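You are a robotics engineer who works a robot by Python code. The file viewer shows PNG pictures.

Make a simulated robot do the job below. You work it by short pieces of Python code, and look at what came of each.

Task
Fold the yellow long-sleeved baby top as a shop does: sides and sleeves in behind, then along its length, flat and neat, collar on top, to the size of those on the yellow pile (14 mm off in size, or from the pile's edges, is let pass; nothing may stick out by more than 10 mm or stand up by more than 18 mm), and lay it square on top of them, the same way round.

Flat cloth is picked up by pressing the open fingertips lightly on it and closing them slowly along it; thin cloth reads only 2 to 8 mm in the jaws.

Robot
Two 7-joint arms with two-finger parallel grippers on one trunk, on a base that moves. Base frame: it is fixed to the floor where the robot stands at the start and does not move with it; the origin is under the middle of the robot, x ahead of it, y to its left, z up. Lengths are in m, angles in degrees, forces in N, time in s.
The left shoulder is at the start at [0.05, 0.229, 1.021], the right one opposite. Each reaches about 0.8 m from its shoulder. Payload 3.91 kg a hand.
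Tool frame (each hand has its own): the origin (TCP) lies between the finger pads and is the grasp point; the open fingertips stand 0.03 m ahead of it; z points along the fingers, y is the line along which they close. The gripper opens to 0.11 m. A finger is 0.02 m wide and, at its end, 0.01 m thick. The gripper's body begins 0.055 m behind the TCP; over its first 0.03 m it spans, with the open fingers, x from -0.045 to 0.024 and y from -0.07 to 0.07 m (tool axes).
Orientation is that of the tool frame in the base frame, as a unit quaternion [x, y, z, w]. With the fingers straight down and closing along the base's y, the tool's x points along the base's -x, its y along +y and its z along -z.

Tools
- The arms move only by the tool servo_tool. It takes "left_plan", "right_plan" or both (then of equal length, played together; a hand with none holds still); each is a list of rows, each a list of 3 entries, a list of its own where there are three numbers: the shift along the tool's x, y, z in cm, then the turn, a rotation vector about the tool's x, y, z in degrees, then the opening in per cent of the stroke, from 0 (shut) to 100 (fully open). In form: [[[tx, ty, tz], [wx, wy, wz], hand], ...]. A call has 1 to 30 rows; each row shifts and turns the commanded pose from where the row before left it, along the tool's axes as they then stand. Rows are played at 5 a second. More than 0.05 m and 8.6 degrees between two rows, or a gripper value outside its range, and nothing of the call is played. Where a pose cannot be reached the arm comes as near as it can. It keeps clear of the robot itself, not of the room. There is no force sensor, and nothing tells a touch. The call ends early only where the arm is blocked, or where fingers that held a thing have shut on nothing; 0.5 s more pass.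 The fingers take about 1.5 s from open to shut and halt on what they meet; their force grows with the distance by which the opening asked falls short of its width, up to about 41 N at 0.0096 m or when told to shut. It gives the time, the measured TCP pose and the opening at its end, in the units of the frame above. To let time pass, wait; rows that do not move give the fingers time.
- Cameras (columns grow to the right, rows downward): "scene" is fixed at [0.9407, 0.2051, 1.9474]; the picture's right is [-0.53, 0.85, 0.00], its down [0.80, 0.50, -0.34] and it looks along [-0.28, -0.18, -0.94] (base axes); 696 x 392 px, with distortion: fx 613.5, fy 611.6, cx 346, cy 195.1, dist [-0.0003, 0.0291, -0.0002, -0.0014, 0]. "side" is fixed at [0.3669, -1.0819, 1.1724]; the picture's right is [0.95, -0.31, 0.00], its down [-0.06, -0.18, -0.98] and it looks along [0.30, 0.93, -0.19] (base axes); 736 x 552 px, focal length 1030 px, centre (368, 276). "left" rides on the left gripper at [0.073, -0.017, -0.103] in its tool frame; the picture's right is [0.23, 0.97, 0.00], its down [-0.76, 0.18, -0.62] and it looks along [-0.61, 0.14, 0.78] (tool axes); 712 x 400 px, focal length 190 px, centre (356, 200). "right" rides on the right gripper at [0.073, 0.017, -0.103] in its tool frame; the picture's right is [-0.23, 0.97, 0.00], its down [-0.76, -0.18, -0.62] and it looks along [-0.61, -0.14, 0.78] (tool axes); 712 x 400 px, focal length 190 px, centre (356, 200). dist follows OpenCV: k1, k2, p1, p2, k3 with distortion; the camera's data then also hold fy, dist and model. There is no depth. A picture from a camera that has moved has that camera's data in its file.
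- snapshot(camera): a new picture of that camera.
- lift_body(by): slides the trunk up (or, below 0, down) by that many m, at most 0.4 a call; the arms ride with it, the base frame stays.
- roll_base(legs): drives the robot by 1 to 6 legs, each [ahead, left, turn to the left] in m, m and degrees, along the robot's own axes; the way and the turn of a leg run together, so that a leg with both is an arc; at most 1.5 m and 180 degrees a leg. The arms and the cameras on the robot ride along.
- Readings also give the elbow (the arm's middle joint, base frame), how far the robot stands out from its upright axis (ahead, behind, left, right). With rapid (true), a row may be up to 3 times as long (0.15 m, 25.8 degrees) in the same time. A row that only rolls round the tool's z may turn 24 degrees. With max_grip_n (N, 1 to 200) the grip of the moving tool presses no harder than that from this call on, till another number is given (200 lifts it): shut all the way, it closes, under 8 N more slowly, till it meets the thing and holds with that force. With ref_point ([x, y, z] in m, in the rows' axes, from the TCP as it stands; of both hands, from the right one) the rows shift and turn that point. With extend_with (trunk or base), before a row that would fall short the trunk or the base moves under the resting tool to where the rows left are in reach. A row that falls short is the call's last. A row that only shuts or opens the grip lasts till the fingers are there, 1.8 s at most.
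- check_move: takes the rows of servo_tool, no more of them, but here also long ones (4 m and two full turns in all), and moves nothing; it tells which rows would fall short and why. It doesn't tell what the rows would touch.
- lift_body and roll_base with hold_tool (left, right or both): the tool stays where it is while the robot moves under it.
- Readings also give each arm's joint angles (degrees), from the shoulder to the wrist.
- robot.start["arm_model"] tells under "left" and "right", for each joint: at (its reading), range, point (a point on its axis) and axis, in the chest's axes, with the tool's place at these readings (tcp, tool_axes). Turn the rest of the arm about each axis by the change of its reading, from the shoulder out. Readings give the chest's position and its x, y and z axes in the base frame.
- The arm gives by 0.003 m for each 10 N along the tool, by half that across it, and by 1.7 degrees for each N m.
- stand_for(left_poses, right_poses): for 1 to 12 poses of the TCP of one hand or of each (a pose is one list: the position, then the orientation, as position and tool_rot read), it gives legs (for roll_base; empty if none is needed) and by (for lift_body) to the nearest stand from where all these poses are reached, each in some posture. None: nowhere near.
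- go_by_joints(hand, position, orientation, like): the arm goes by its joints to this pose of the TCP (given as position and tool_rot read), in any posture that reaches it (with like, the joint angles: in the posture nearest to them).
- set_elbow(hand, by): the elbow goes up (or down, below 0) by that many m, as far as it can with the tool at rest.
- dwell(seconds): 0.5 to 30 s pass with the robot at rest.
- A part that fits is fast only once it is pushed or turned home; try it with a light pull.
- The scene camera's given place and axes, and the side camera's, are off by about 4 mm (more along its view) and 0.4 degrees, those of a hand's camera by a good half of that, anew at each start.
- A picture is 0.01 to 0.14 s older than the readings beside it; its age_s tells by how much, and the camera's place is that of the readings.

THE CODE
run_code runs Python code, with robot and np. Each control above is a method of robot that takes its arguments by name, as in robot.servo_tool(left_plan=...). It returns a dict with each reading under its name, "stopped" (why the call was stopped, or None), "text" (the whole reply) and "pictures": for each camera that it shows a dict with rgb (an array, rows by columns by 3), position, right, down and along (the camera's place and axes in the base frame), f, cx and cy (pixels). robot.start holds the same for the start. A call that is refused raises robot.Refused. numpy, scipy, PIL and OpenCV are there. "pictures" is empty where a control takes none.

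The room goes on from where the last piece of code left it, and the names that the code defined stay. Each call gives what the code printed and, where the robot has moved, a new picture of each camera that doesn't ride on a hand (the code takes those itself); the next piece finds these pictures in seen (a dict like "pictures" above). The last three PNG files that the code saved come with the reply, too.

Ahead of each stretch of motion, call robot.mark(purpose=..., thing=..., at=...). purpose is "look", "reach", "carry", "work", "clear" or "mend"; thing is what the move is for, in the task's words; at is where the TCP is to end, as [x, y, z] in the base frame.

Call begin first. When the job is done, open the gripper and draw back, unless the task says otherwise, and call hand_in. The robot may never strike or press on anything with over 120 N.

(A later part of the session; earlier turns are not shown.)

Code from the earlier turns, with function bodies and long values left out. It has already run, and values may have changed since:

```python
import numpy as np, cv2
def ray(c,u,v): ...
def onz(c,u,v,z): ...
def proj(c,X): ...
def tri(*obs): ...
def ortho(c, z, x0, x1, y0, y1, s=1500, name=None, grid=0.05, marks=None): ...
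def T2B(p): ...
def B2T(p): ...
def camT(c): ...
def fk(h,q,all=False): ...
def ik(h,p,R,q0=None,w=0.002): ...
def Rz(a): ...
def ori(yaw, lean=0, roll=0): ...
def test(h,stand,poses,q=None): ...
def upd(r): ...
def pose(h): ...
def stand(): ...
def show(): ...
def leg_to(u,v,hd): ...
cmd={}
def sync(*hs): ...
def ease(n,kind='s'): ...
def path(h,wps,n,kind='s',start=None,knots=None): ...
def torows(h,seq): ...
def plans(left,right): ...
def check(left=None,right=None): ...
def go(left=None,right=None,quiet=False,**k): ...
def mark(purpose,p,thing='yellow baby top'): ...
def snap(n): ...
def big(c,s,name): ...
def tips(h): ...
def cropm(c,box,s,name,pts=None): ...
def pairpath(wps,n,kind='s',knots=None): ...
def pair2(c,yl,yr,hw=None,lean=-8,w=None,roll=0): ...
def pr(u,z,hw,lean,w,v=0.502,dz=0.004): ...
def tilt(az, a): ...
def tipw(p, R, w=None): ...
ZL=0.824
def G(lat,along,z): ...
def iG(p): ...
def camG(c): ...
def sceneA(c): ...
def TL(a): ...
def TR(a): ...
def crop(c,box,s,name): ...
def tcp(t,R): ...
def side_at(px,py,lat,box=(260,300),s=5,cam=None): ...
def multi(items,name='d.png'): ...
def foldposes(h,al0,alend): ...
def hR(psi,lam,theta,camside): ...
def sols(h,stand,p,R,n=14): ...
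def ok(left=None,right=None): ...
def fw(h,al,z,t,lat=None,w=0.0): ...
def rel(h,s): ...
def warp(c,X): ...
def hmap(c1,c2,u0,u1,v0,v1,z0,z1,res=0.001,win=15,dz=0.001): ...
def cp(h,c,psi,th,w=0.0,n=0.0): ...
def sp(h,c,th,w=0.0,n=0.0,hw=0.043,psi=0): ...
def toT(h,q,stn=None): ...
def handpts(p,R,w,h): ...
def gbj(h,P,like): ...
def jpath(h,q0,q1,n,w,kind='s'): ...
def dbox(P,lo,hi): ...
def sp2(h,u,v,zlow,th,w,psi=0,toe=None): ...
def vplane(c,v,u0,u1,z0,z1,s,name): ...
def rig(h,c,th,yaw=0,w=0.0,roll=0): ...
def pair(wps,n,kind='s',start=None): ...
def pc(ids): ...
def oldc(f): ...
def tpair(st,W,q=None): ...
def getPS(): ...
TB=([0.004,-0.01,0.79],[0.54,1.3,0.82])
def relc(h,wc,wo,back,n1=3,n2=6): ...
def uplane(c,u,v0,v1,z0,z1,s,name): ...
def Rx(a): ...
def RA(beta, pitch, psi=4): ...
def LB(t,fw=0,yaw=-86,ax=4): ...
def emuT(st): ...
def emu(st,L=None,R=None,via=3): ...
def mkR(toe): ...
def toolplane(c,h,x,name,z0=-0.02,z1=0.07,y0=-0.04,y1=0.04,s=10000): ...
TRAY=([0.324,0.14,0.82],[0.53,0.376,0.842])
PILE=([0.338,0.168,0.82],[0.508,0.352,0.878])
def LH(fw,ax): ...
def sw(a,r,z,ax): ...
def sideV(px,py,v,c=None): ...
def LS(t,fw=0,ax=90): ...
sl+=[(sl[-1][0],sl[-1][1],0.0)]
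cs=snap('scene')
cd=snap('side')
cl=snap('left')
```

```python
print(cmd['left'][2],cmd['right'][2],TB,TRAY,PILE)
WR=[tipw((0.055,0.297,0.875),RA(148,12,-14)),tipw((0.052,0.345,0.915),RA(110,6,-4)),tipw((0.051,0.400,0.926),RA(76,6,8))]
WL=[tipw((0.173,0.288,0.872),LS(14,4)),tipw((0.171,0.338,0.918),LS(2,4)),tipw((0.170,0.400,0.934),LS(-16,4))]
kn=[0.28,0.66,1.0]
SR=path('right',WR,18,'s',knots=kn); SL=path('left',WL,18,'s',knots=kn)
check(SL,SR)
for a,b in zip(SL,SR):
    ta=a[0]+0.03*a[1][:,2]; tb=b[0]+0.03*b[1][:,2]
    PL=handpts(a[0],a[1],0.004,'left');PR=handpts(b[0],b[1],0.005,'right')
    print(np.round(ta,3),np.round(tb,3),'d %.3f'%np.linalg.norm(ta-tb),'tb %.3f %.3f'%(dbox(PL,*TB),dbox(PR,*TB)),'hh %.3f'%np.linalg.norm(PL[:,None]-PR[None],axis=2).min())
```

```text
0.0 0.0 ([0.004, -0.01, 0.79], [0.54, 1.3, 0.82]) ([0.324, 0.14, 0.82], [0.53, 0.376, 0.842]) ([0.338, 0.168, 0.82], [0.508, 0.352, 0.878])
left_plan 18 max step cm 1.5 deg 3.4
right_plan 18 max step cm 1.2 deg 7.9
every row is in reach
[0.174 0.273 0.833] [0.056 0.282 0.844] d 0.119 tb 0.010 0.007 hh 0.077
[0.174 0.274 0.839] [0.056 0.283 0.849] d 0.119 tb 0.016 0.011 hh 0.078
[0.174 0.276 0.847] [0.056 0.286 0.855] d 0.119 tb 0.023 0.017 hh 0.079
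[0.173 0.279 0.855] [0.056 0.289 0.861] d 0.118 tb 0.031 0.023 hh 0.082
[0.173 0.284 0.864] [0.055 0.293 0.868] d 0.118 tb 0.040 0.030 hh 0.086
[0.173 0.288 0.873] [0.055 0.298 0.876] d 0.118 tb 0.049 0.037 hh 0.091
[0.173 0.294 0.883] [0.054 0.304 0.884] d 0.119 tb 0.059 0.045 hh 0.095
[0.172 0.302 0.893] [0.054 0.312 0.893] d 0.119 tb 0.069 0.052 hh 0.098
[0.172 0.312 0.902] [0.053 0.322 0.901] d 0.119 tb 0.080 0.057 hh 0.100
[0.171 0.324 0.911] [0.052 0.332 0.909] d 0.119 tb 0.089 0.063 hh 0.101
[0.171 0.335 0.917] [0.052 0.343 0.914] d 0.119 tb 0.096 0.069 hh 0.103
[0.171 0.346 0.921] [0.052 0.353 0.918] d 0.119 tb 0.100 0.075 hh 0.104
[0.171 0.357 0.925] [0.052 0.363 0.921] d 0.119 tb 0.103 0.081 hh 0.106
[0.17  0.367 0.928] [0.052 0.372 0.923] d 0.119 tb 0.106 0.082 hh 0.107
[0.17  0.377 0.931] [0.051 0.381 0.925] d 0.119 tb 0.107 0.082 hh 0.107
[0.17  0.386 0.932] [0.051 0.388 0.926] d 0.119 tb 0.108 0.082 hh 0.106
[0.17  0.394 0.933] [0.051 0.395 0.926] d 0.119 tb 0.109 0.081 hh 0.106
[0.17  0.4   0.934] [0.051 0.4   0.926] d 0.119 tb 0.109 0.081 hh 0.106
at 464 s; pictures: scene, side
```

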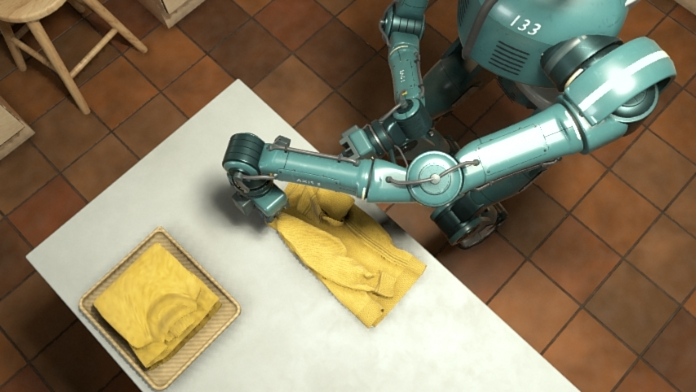

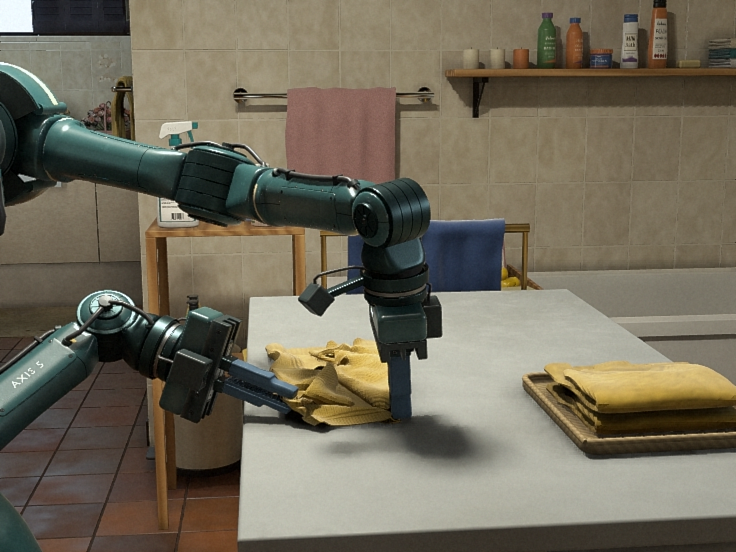

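```python
mark('work',SL[-1][0],'yellow baby top: fold along its length')
go(SL[:9],SR[:9])
cs=snap('scene'); cd=snap('side')
ortho(sceneA(cs),0.835,-0.02,0.30,0.20,0.60,3200,'a.png')
crop(cd,(230,270,460,450),7,'b.png')
big(snap('left'),2,'c.png')
```

```text
left off mm [-1.6 -1.  -0.5] deg 0.4 w 0.0034
right off mm [-0.2 -0.7 -0.9] deg 0.3 w 0.005
at 467 s; pictures: scene, side, a.png, b.png, c.png
```

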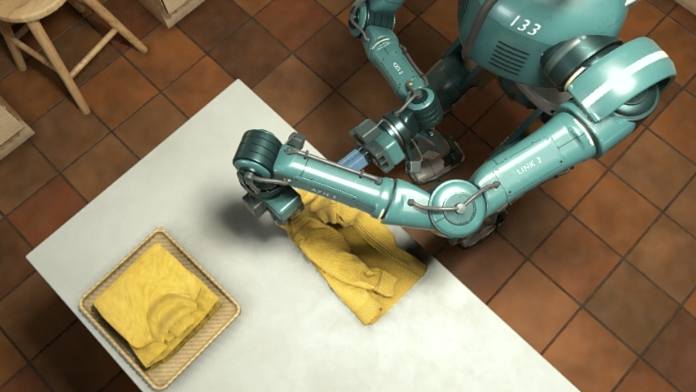

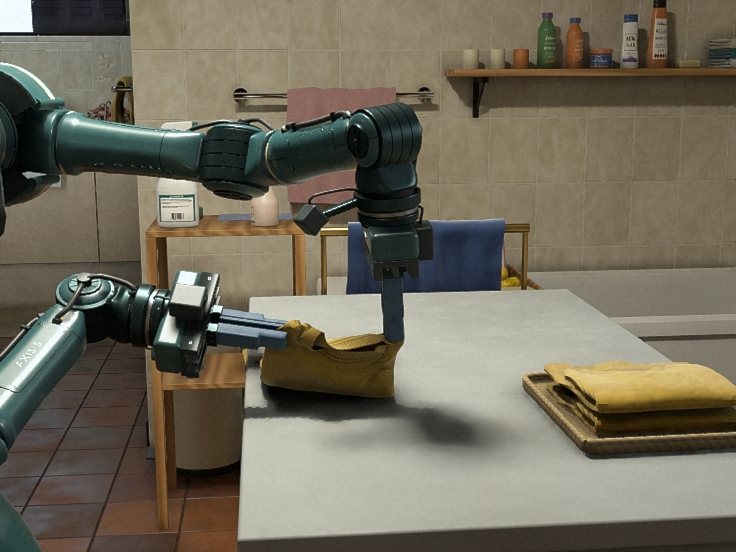

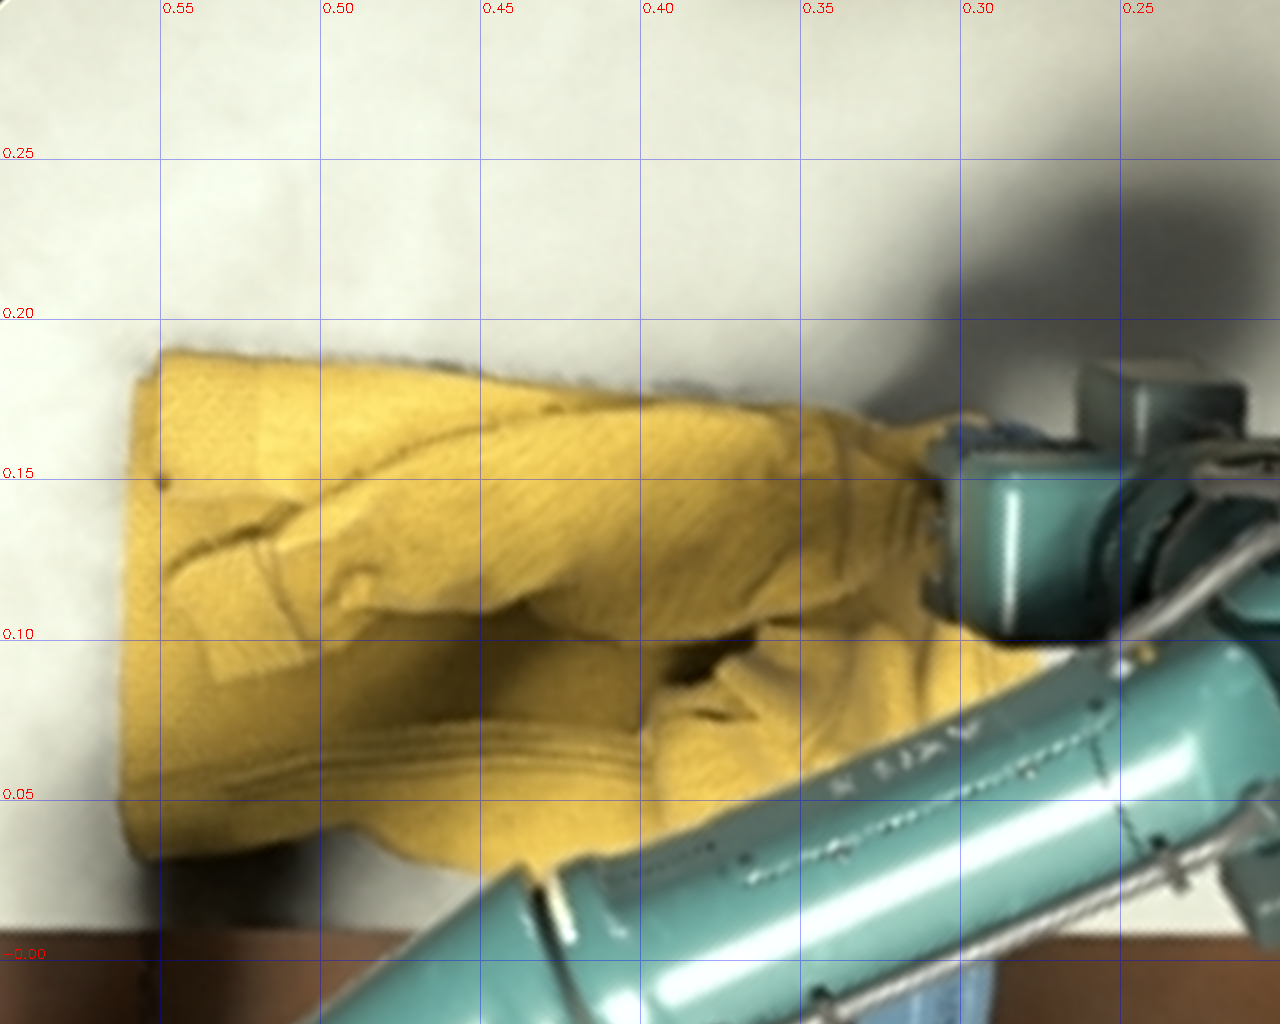

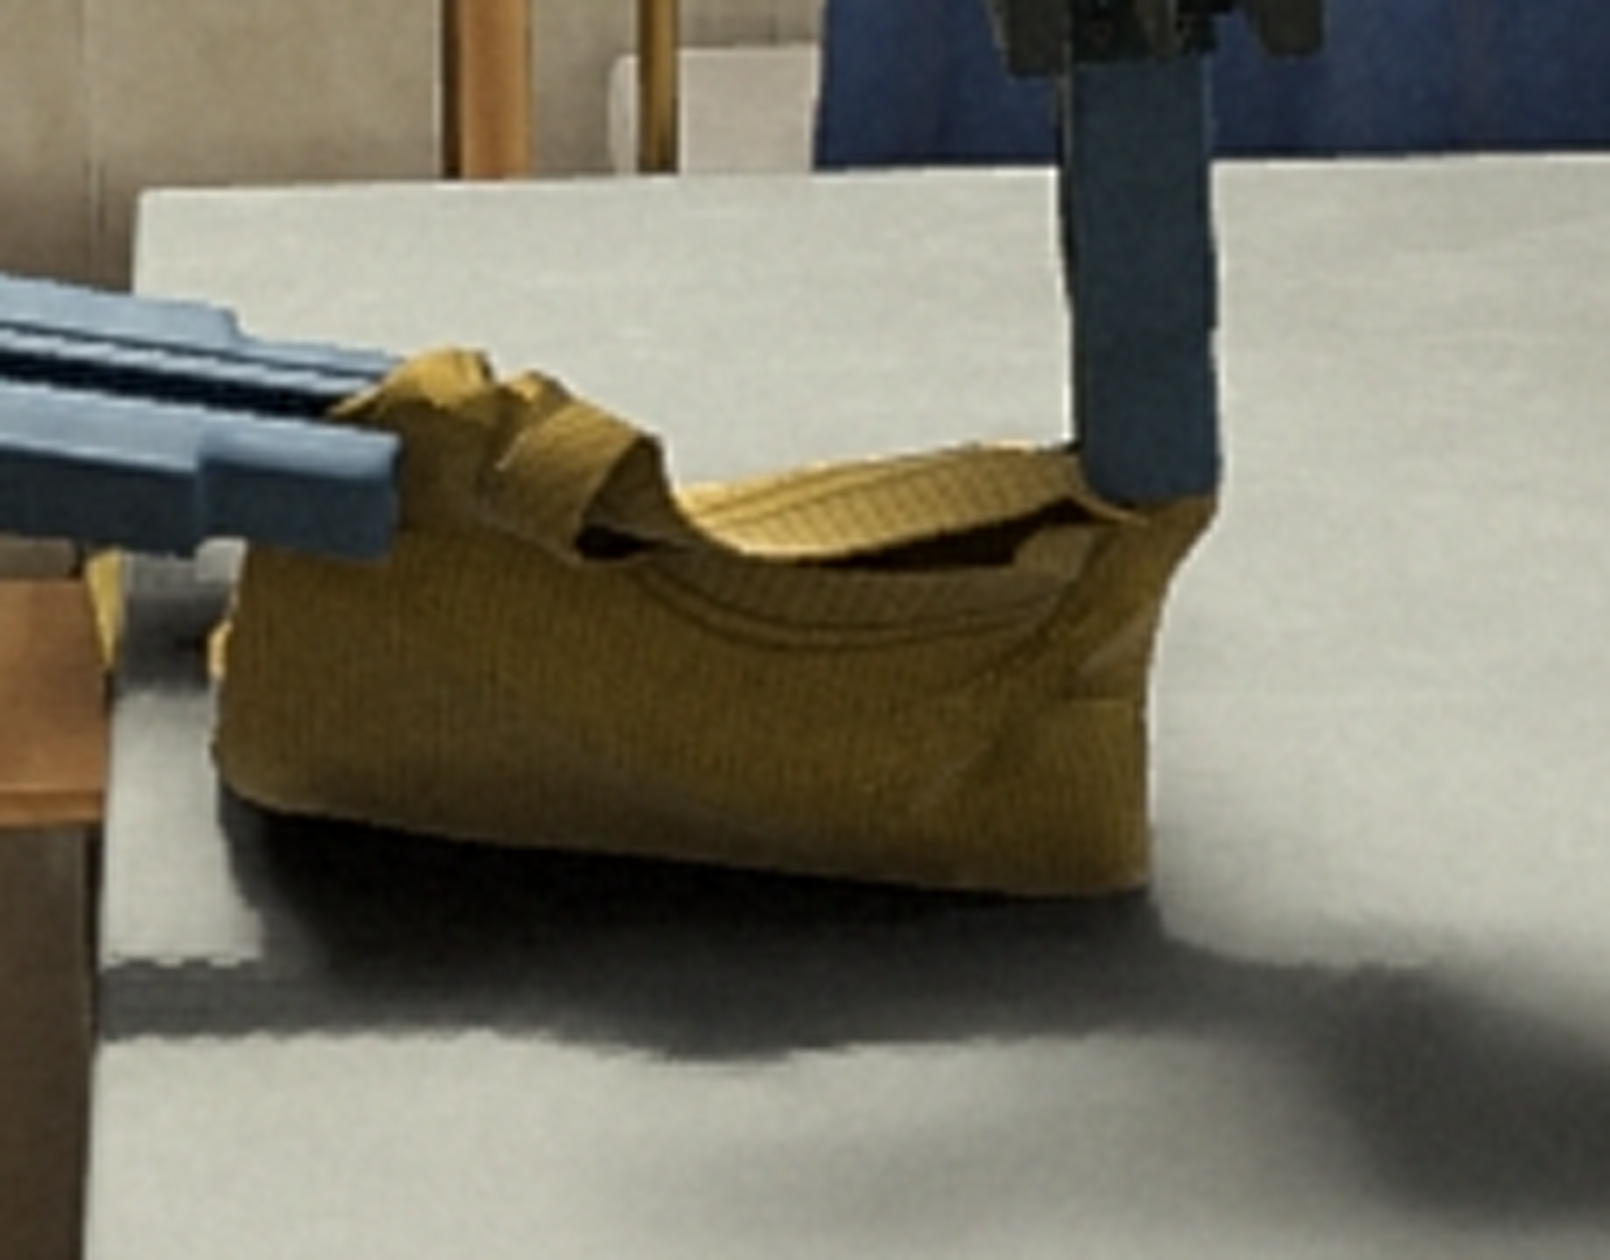

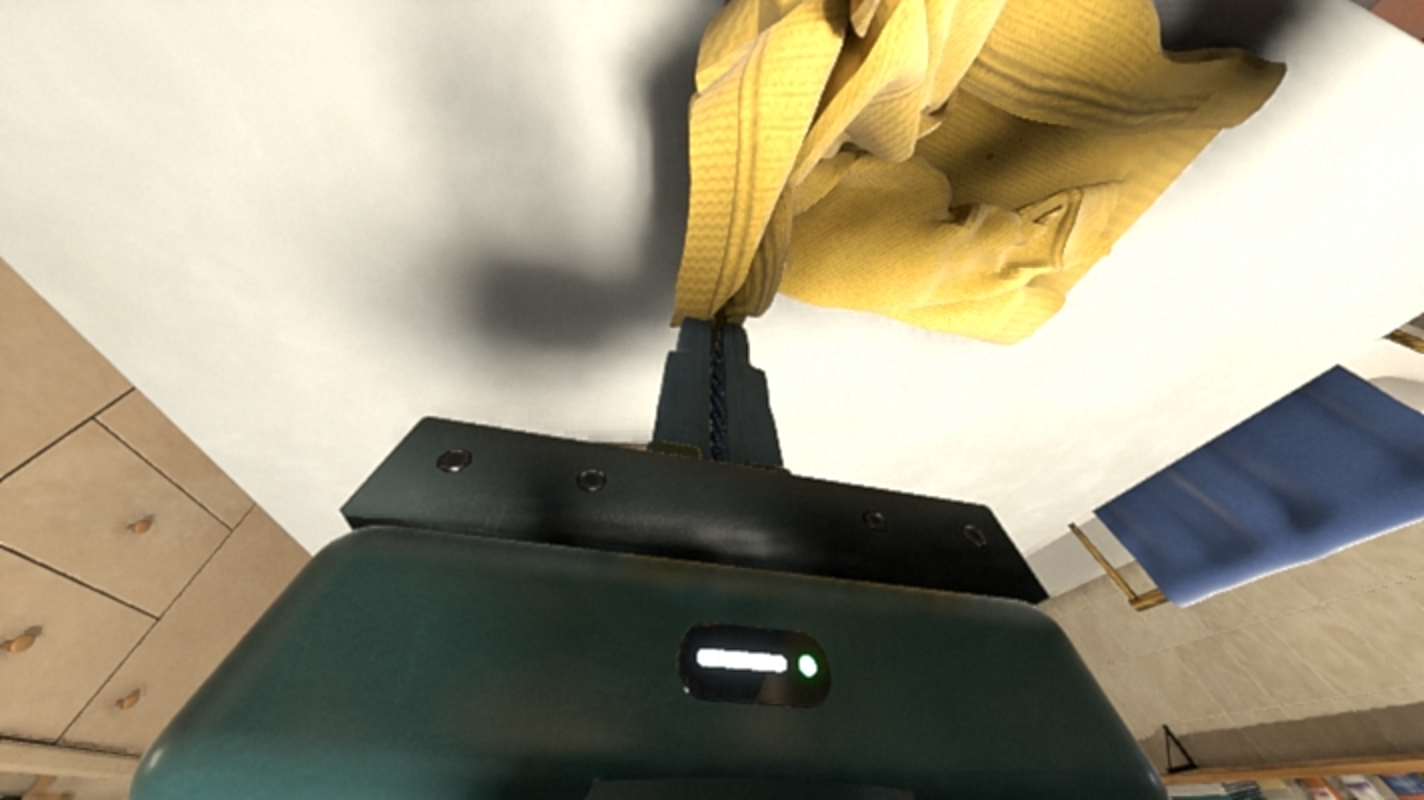

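```python
vplane(cd,0.315,-0.02,0.24,0.80,0.96,5000,'a.png')
big(snap('right'),2,'c.png')
print(cs['position'],cd['position'])
```

```text
[0.31579411 0.62314047 1.9474    ] [ 0.02452118 -0.75554568  1.1724    ]
at 467 s; pictures: a.png, c.png
```

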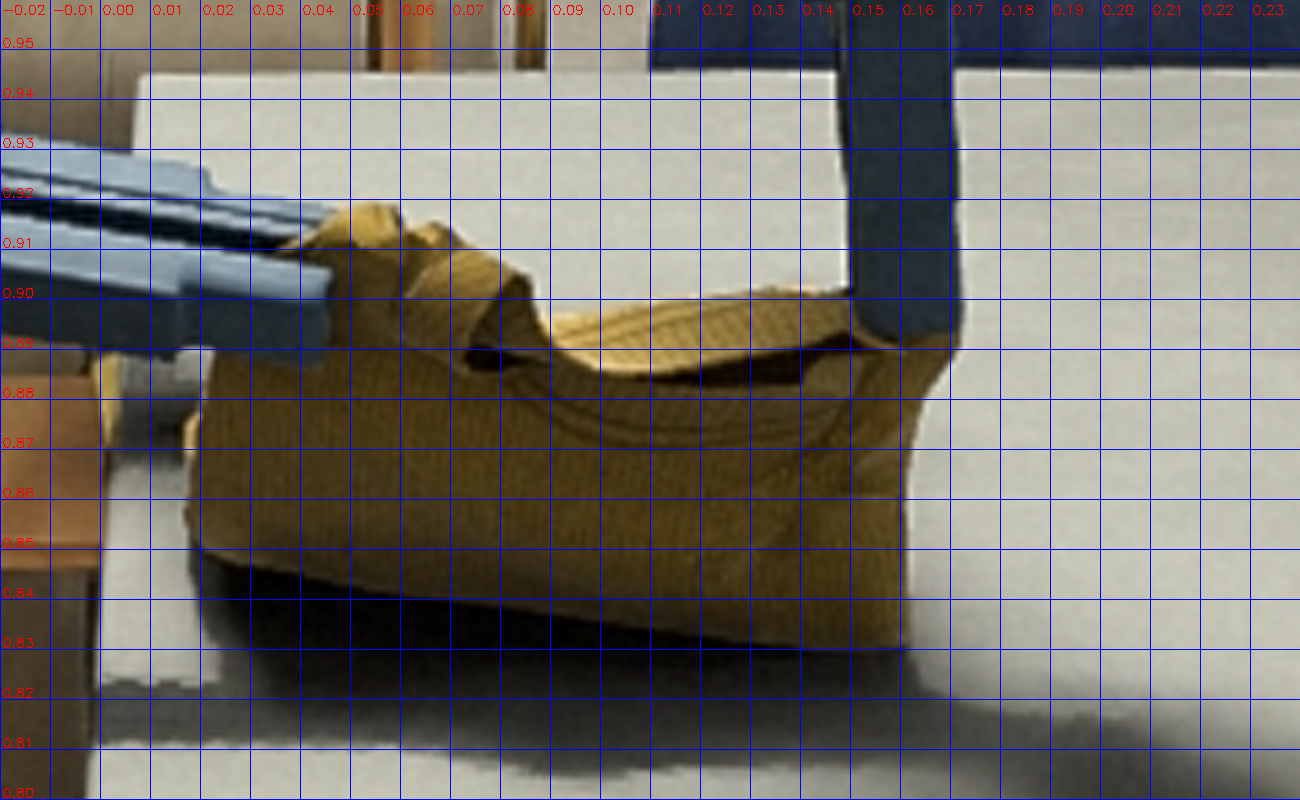

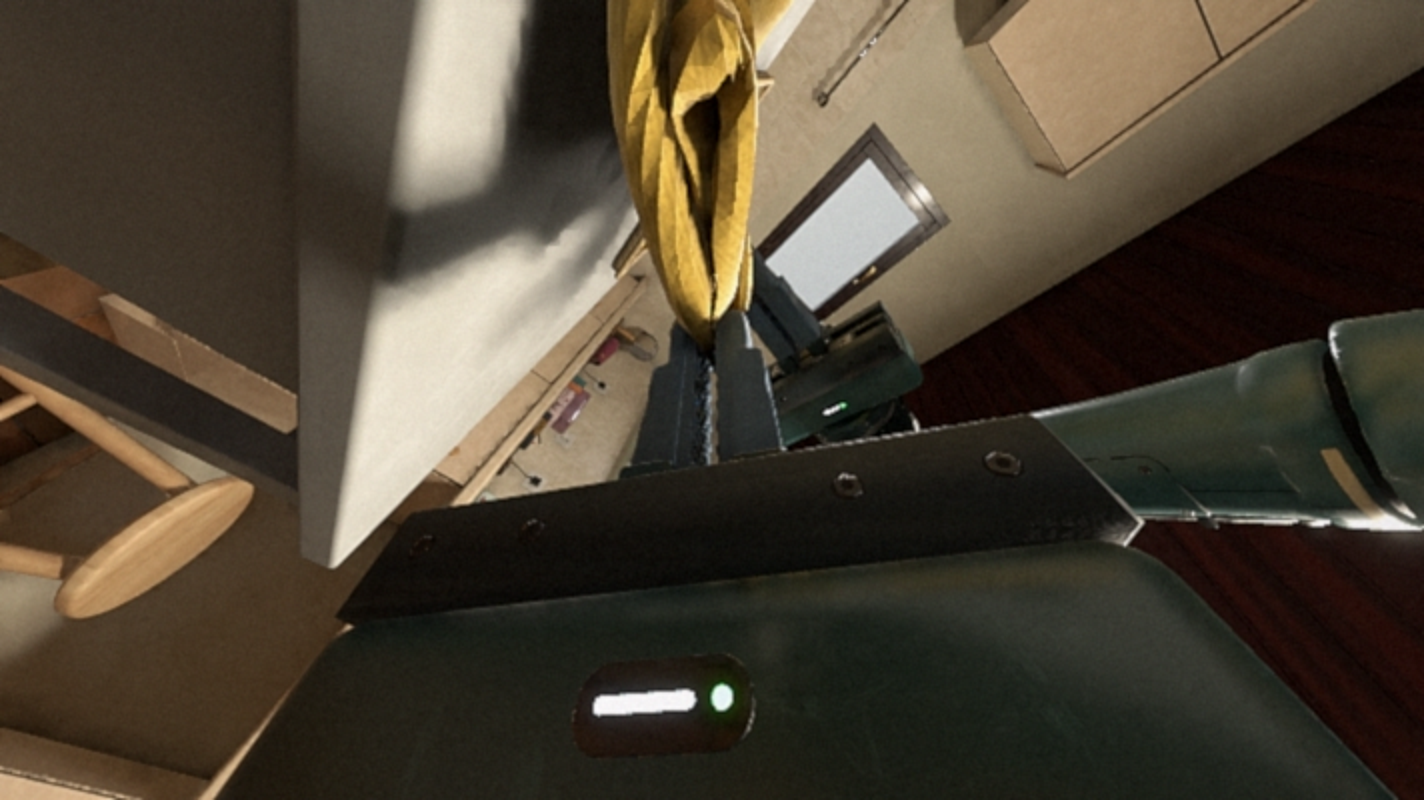

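```python
WR=[tipw((0.054,0.348,0.913),RA(108,6,-4)),tipw((0.054,0.402,0.922),RA(74,6,8)),tipw((0.056,0.458,0.900),RA(38,9,18))]
WL=[tipw((0.175,0.340,0.916),LS(2,4)),tipw((0.178,0.402,0.930),LS(-18,4)),tipw((0.180,0.462,0.908),LS(-38,4))]
kn=[0.22,0.60,1.0]
SR=path('right',WR,20,'s',knots=kn); SL=path('left',WL,20,'s',knots=kn)
check(SL,SR)
for a,b in list(zip(SL,SR))[::3]+[(SL[-1],SR[-1])]:
    ta=a[0]+0.03*a[1][:,2]; tb=b[0]+0.03*b[1][:,2]
    PL=handpts(a[0],a[1],0.004,'left');PR=handpts(b[0],b[1],0.005,'right')
    print(np.round(ta,3),np.round(tb,3),'d %.3f'%np.linalg.norm(ta-tb),'tb %.3f %.3f'%(dbox(PL,*TB),dbox(PR,*TB)),'hh %.3f'%np.linalg.norm(PL[:,None]-PR[None],axis=2).min())
ok(SL,SR)
mark('work',SL[-1][0],'yellow baby top: fold along its length')
go(SL,SR)
cs=snap('scene'); cd=snap('side')
ortho(sceneA(cs),0.835,-0.02,0.30,0.25,0.65,3200,'a.png')
crop(cd,(230,270,460,450),7,'b.png')
big(snap('left'),2,'c.png')
```

```text
left_plan 20 max step cm 1.3 deg 3.4
right_plan 20 max step cm 0.9 deg 6.4
every row is in reach
[0.172 0.315 0.904] [0.053 0.325 0.903] d 0.119 tb 0.082 0.058 hh 0.100
[0.174 0.329 0.912] [0.054 0.338 0.91 ] d 0.121 tb 0.090 0.064 hh 0.103
[0.176 0.353 0.92 ] [0.054 0.36  0.916] d 0.122 tb 0.099 0.076 hh 0.106
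[0.177 0.385 0.928] [0.054 0.388 0.921] d 0.123 tb 0.104 0.078 hh 0.110
[0.179 0.416 0.929] [0.054 0.415 0.921] d 0.125 tb 0.102 0.073 hh 0.111
[0.179 0.441 0.921] [0.055 0.438 0.912] d 0.125 tb 0.092 0.061 hh 0.110
[0.18  0.458 0.911] [0.056 0.454 0.902] d 0.124 tb 0.080 0.052 hh 0.109
[0.18  0.462 0.908] [0.056 0.458 0.9  ] d 0.124 tb 0.078 0.050 hh 0.108
left off mm [-1.3 -0.9 -0.4] deg 0.2 w 0.0032
right off mm [ 0.  -0.5 -0.4] deg 0.2 w 0.0049
at 472 s; pictures: scene, side, a.png, b.png, c.png
```

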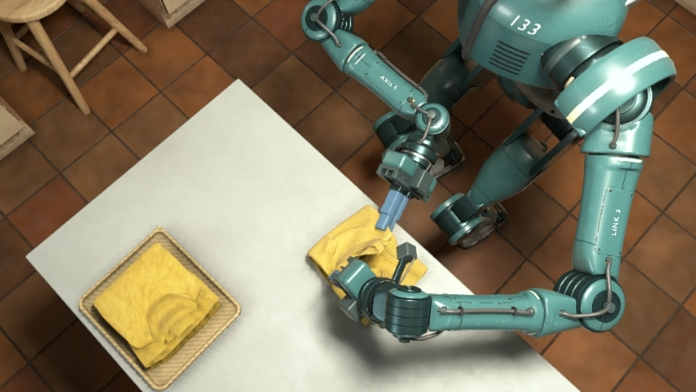

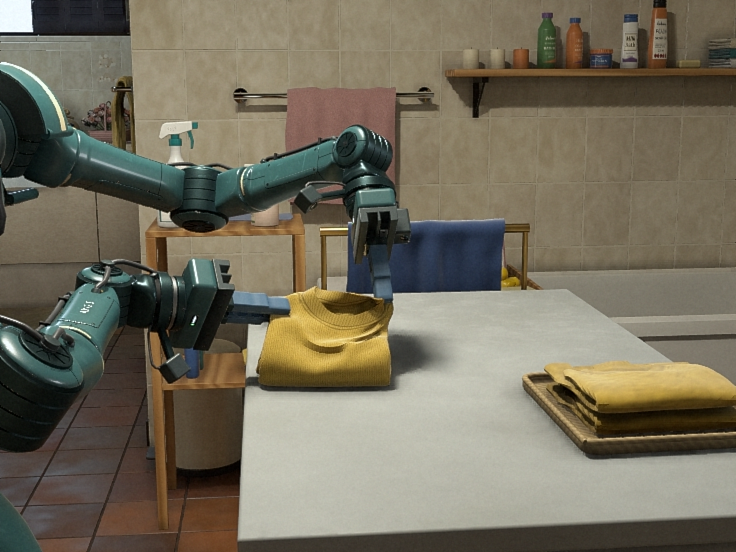

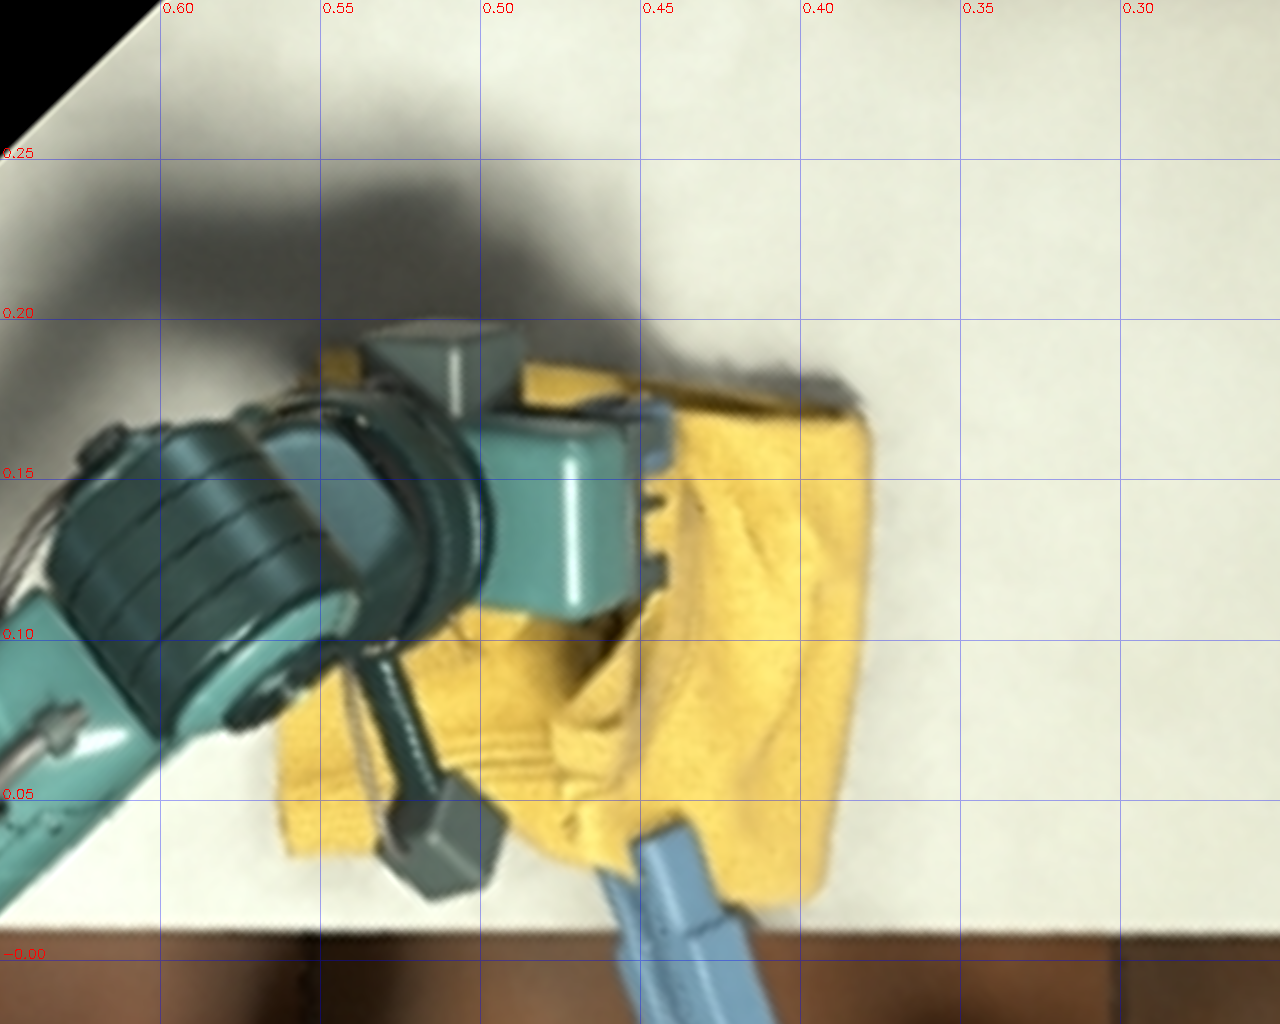

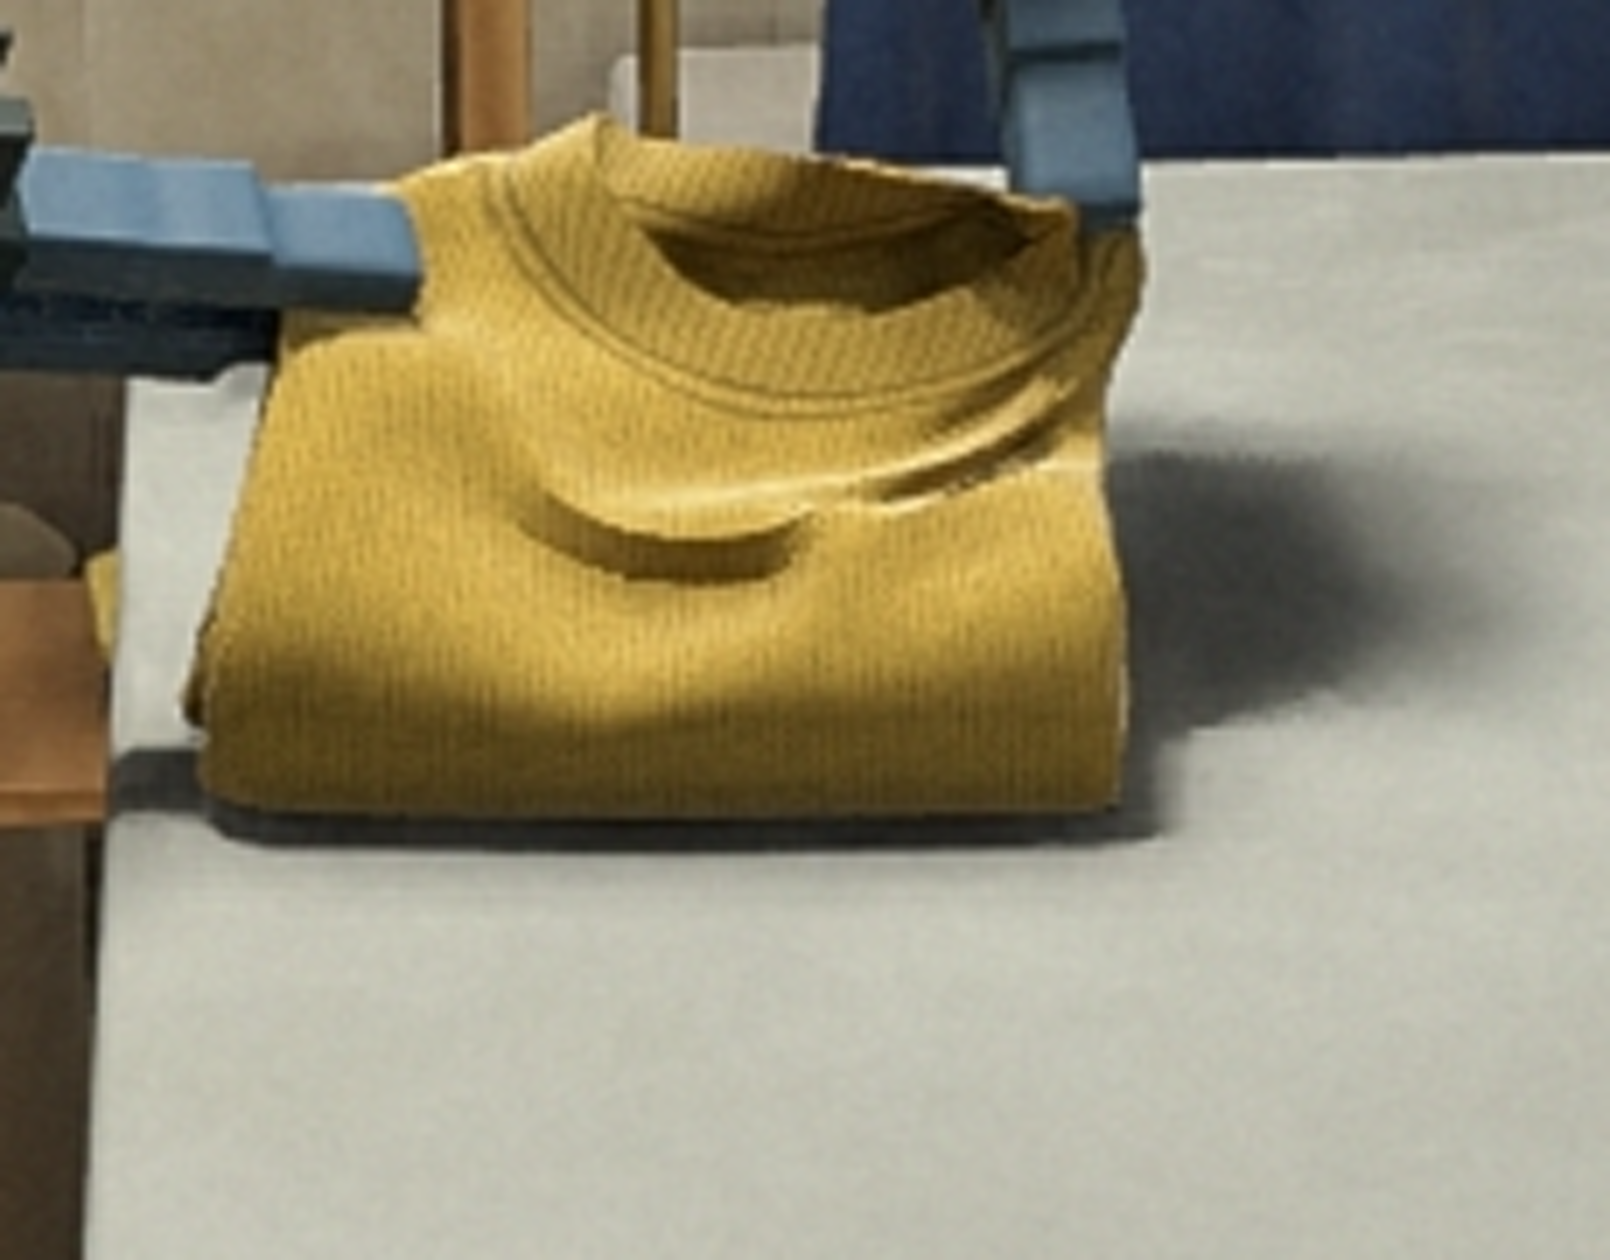

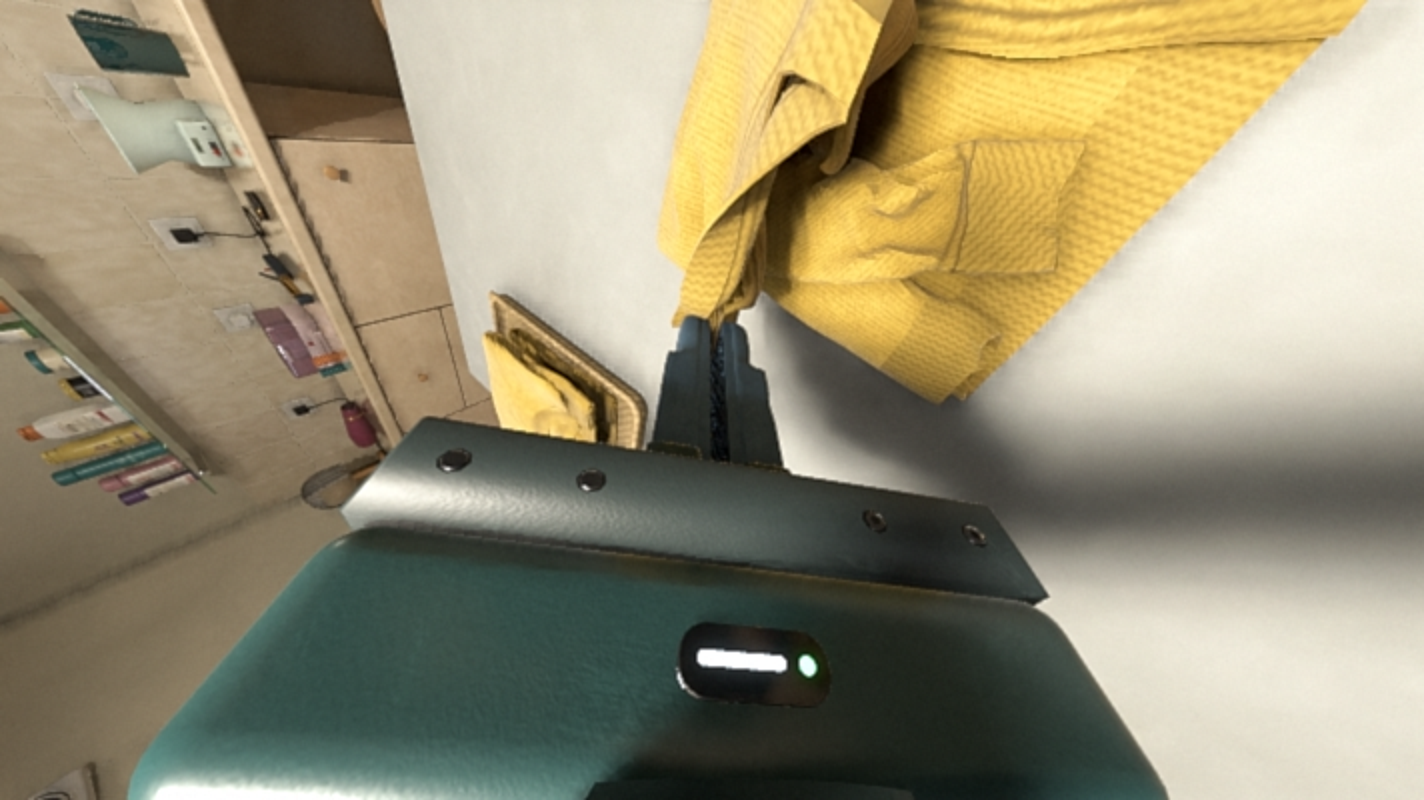

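```python
WR=[tipw((0.056,0.483,0.876),RA(20,13,21)),tipw((0.056,0.494,0.851),RA(6,17,24))]
WL=[tipw((0.181,0.494,0.884),LS(-47,4)),tipw((0.182,0.508,0.860),LS(-52,4))]
kn=[0.55,1.0]
SR=path('right',WR,10,'s',knots=kn); SL=path('left',WL,10,'s',knots=kn)
check(SL,SR)
for a,b in list(zip(SL,SR))[::3]:
    ta=a[0]+0.03*a[1][:,2]; tb=b[0]+0.03*b[1][:,2]
    PL=handpts(a[0],a[1],0.004,'left');PR=handpts(b[0],b[1],0.005,'right')
    print(np.round(ta,3),np.round(tb,3),'d %.3f'%np.linalg.norm(ta-tb),'tb %.3f %.3f'%(dbox(PL,*TB),dbox(PR,*TB)),'hh %.3f'%np.linalg.norm(PL[:,None]-PR[None],axis=2).min())
assert min(dbox(handpts(b[0],b[1],0.005,'right'),*TB) for b in SR)>0.006
ok(SL,SR)
mark('work',SL[-1][0],'yellow baby top: fold along its length')
go(SL,SR)
cs=snap('scene'); cd=snap('side')
ortho(sceneA(cs),0.835,-0.02,0.30,0.25,0.65,3200,'a.png')
crop(cd,(230,270,460,450),7,'b.png')
big(snap('left'),2,'c.png')
```

```text
left_plan 10 max step cm 1.0 deg 2.1
right_plan 10 max step cm 0.7 deg 4.5
every row is in reach
[0.18  0.466 0.906] [0.056 0.461 0.898] d 0.124 tb 0.075 0.049 hh 0.108
[0.181 0.486 0.892] [0.056 0.477 0.885] d 0.125 tb 0.061 0.043 hh 0.108
[0.181 0.502 0.874] [0.056 0.489 0.865] d 0.126 tb 0.041 0.028 hh 0.108
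[0.182 0.508 0.86 ] [0.056 0.494 0.851] d 0.127 tb 0.027 0.014 hh 0.108
left off mm [-0.9 -0.6 -0.6] deg 0.1 w 0.0032
right off mm [-0.   0.3 -0.7] deg 0.3 w 0.0048
at 477 s; pictures: scene, side, a.png, b.png, c.png
```

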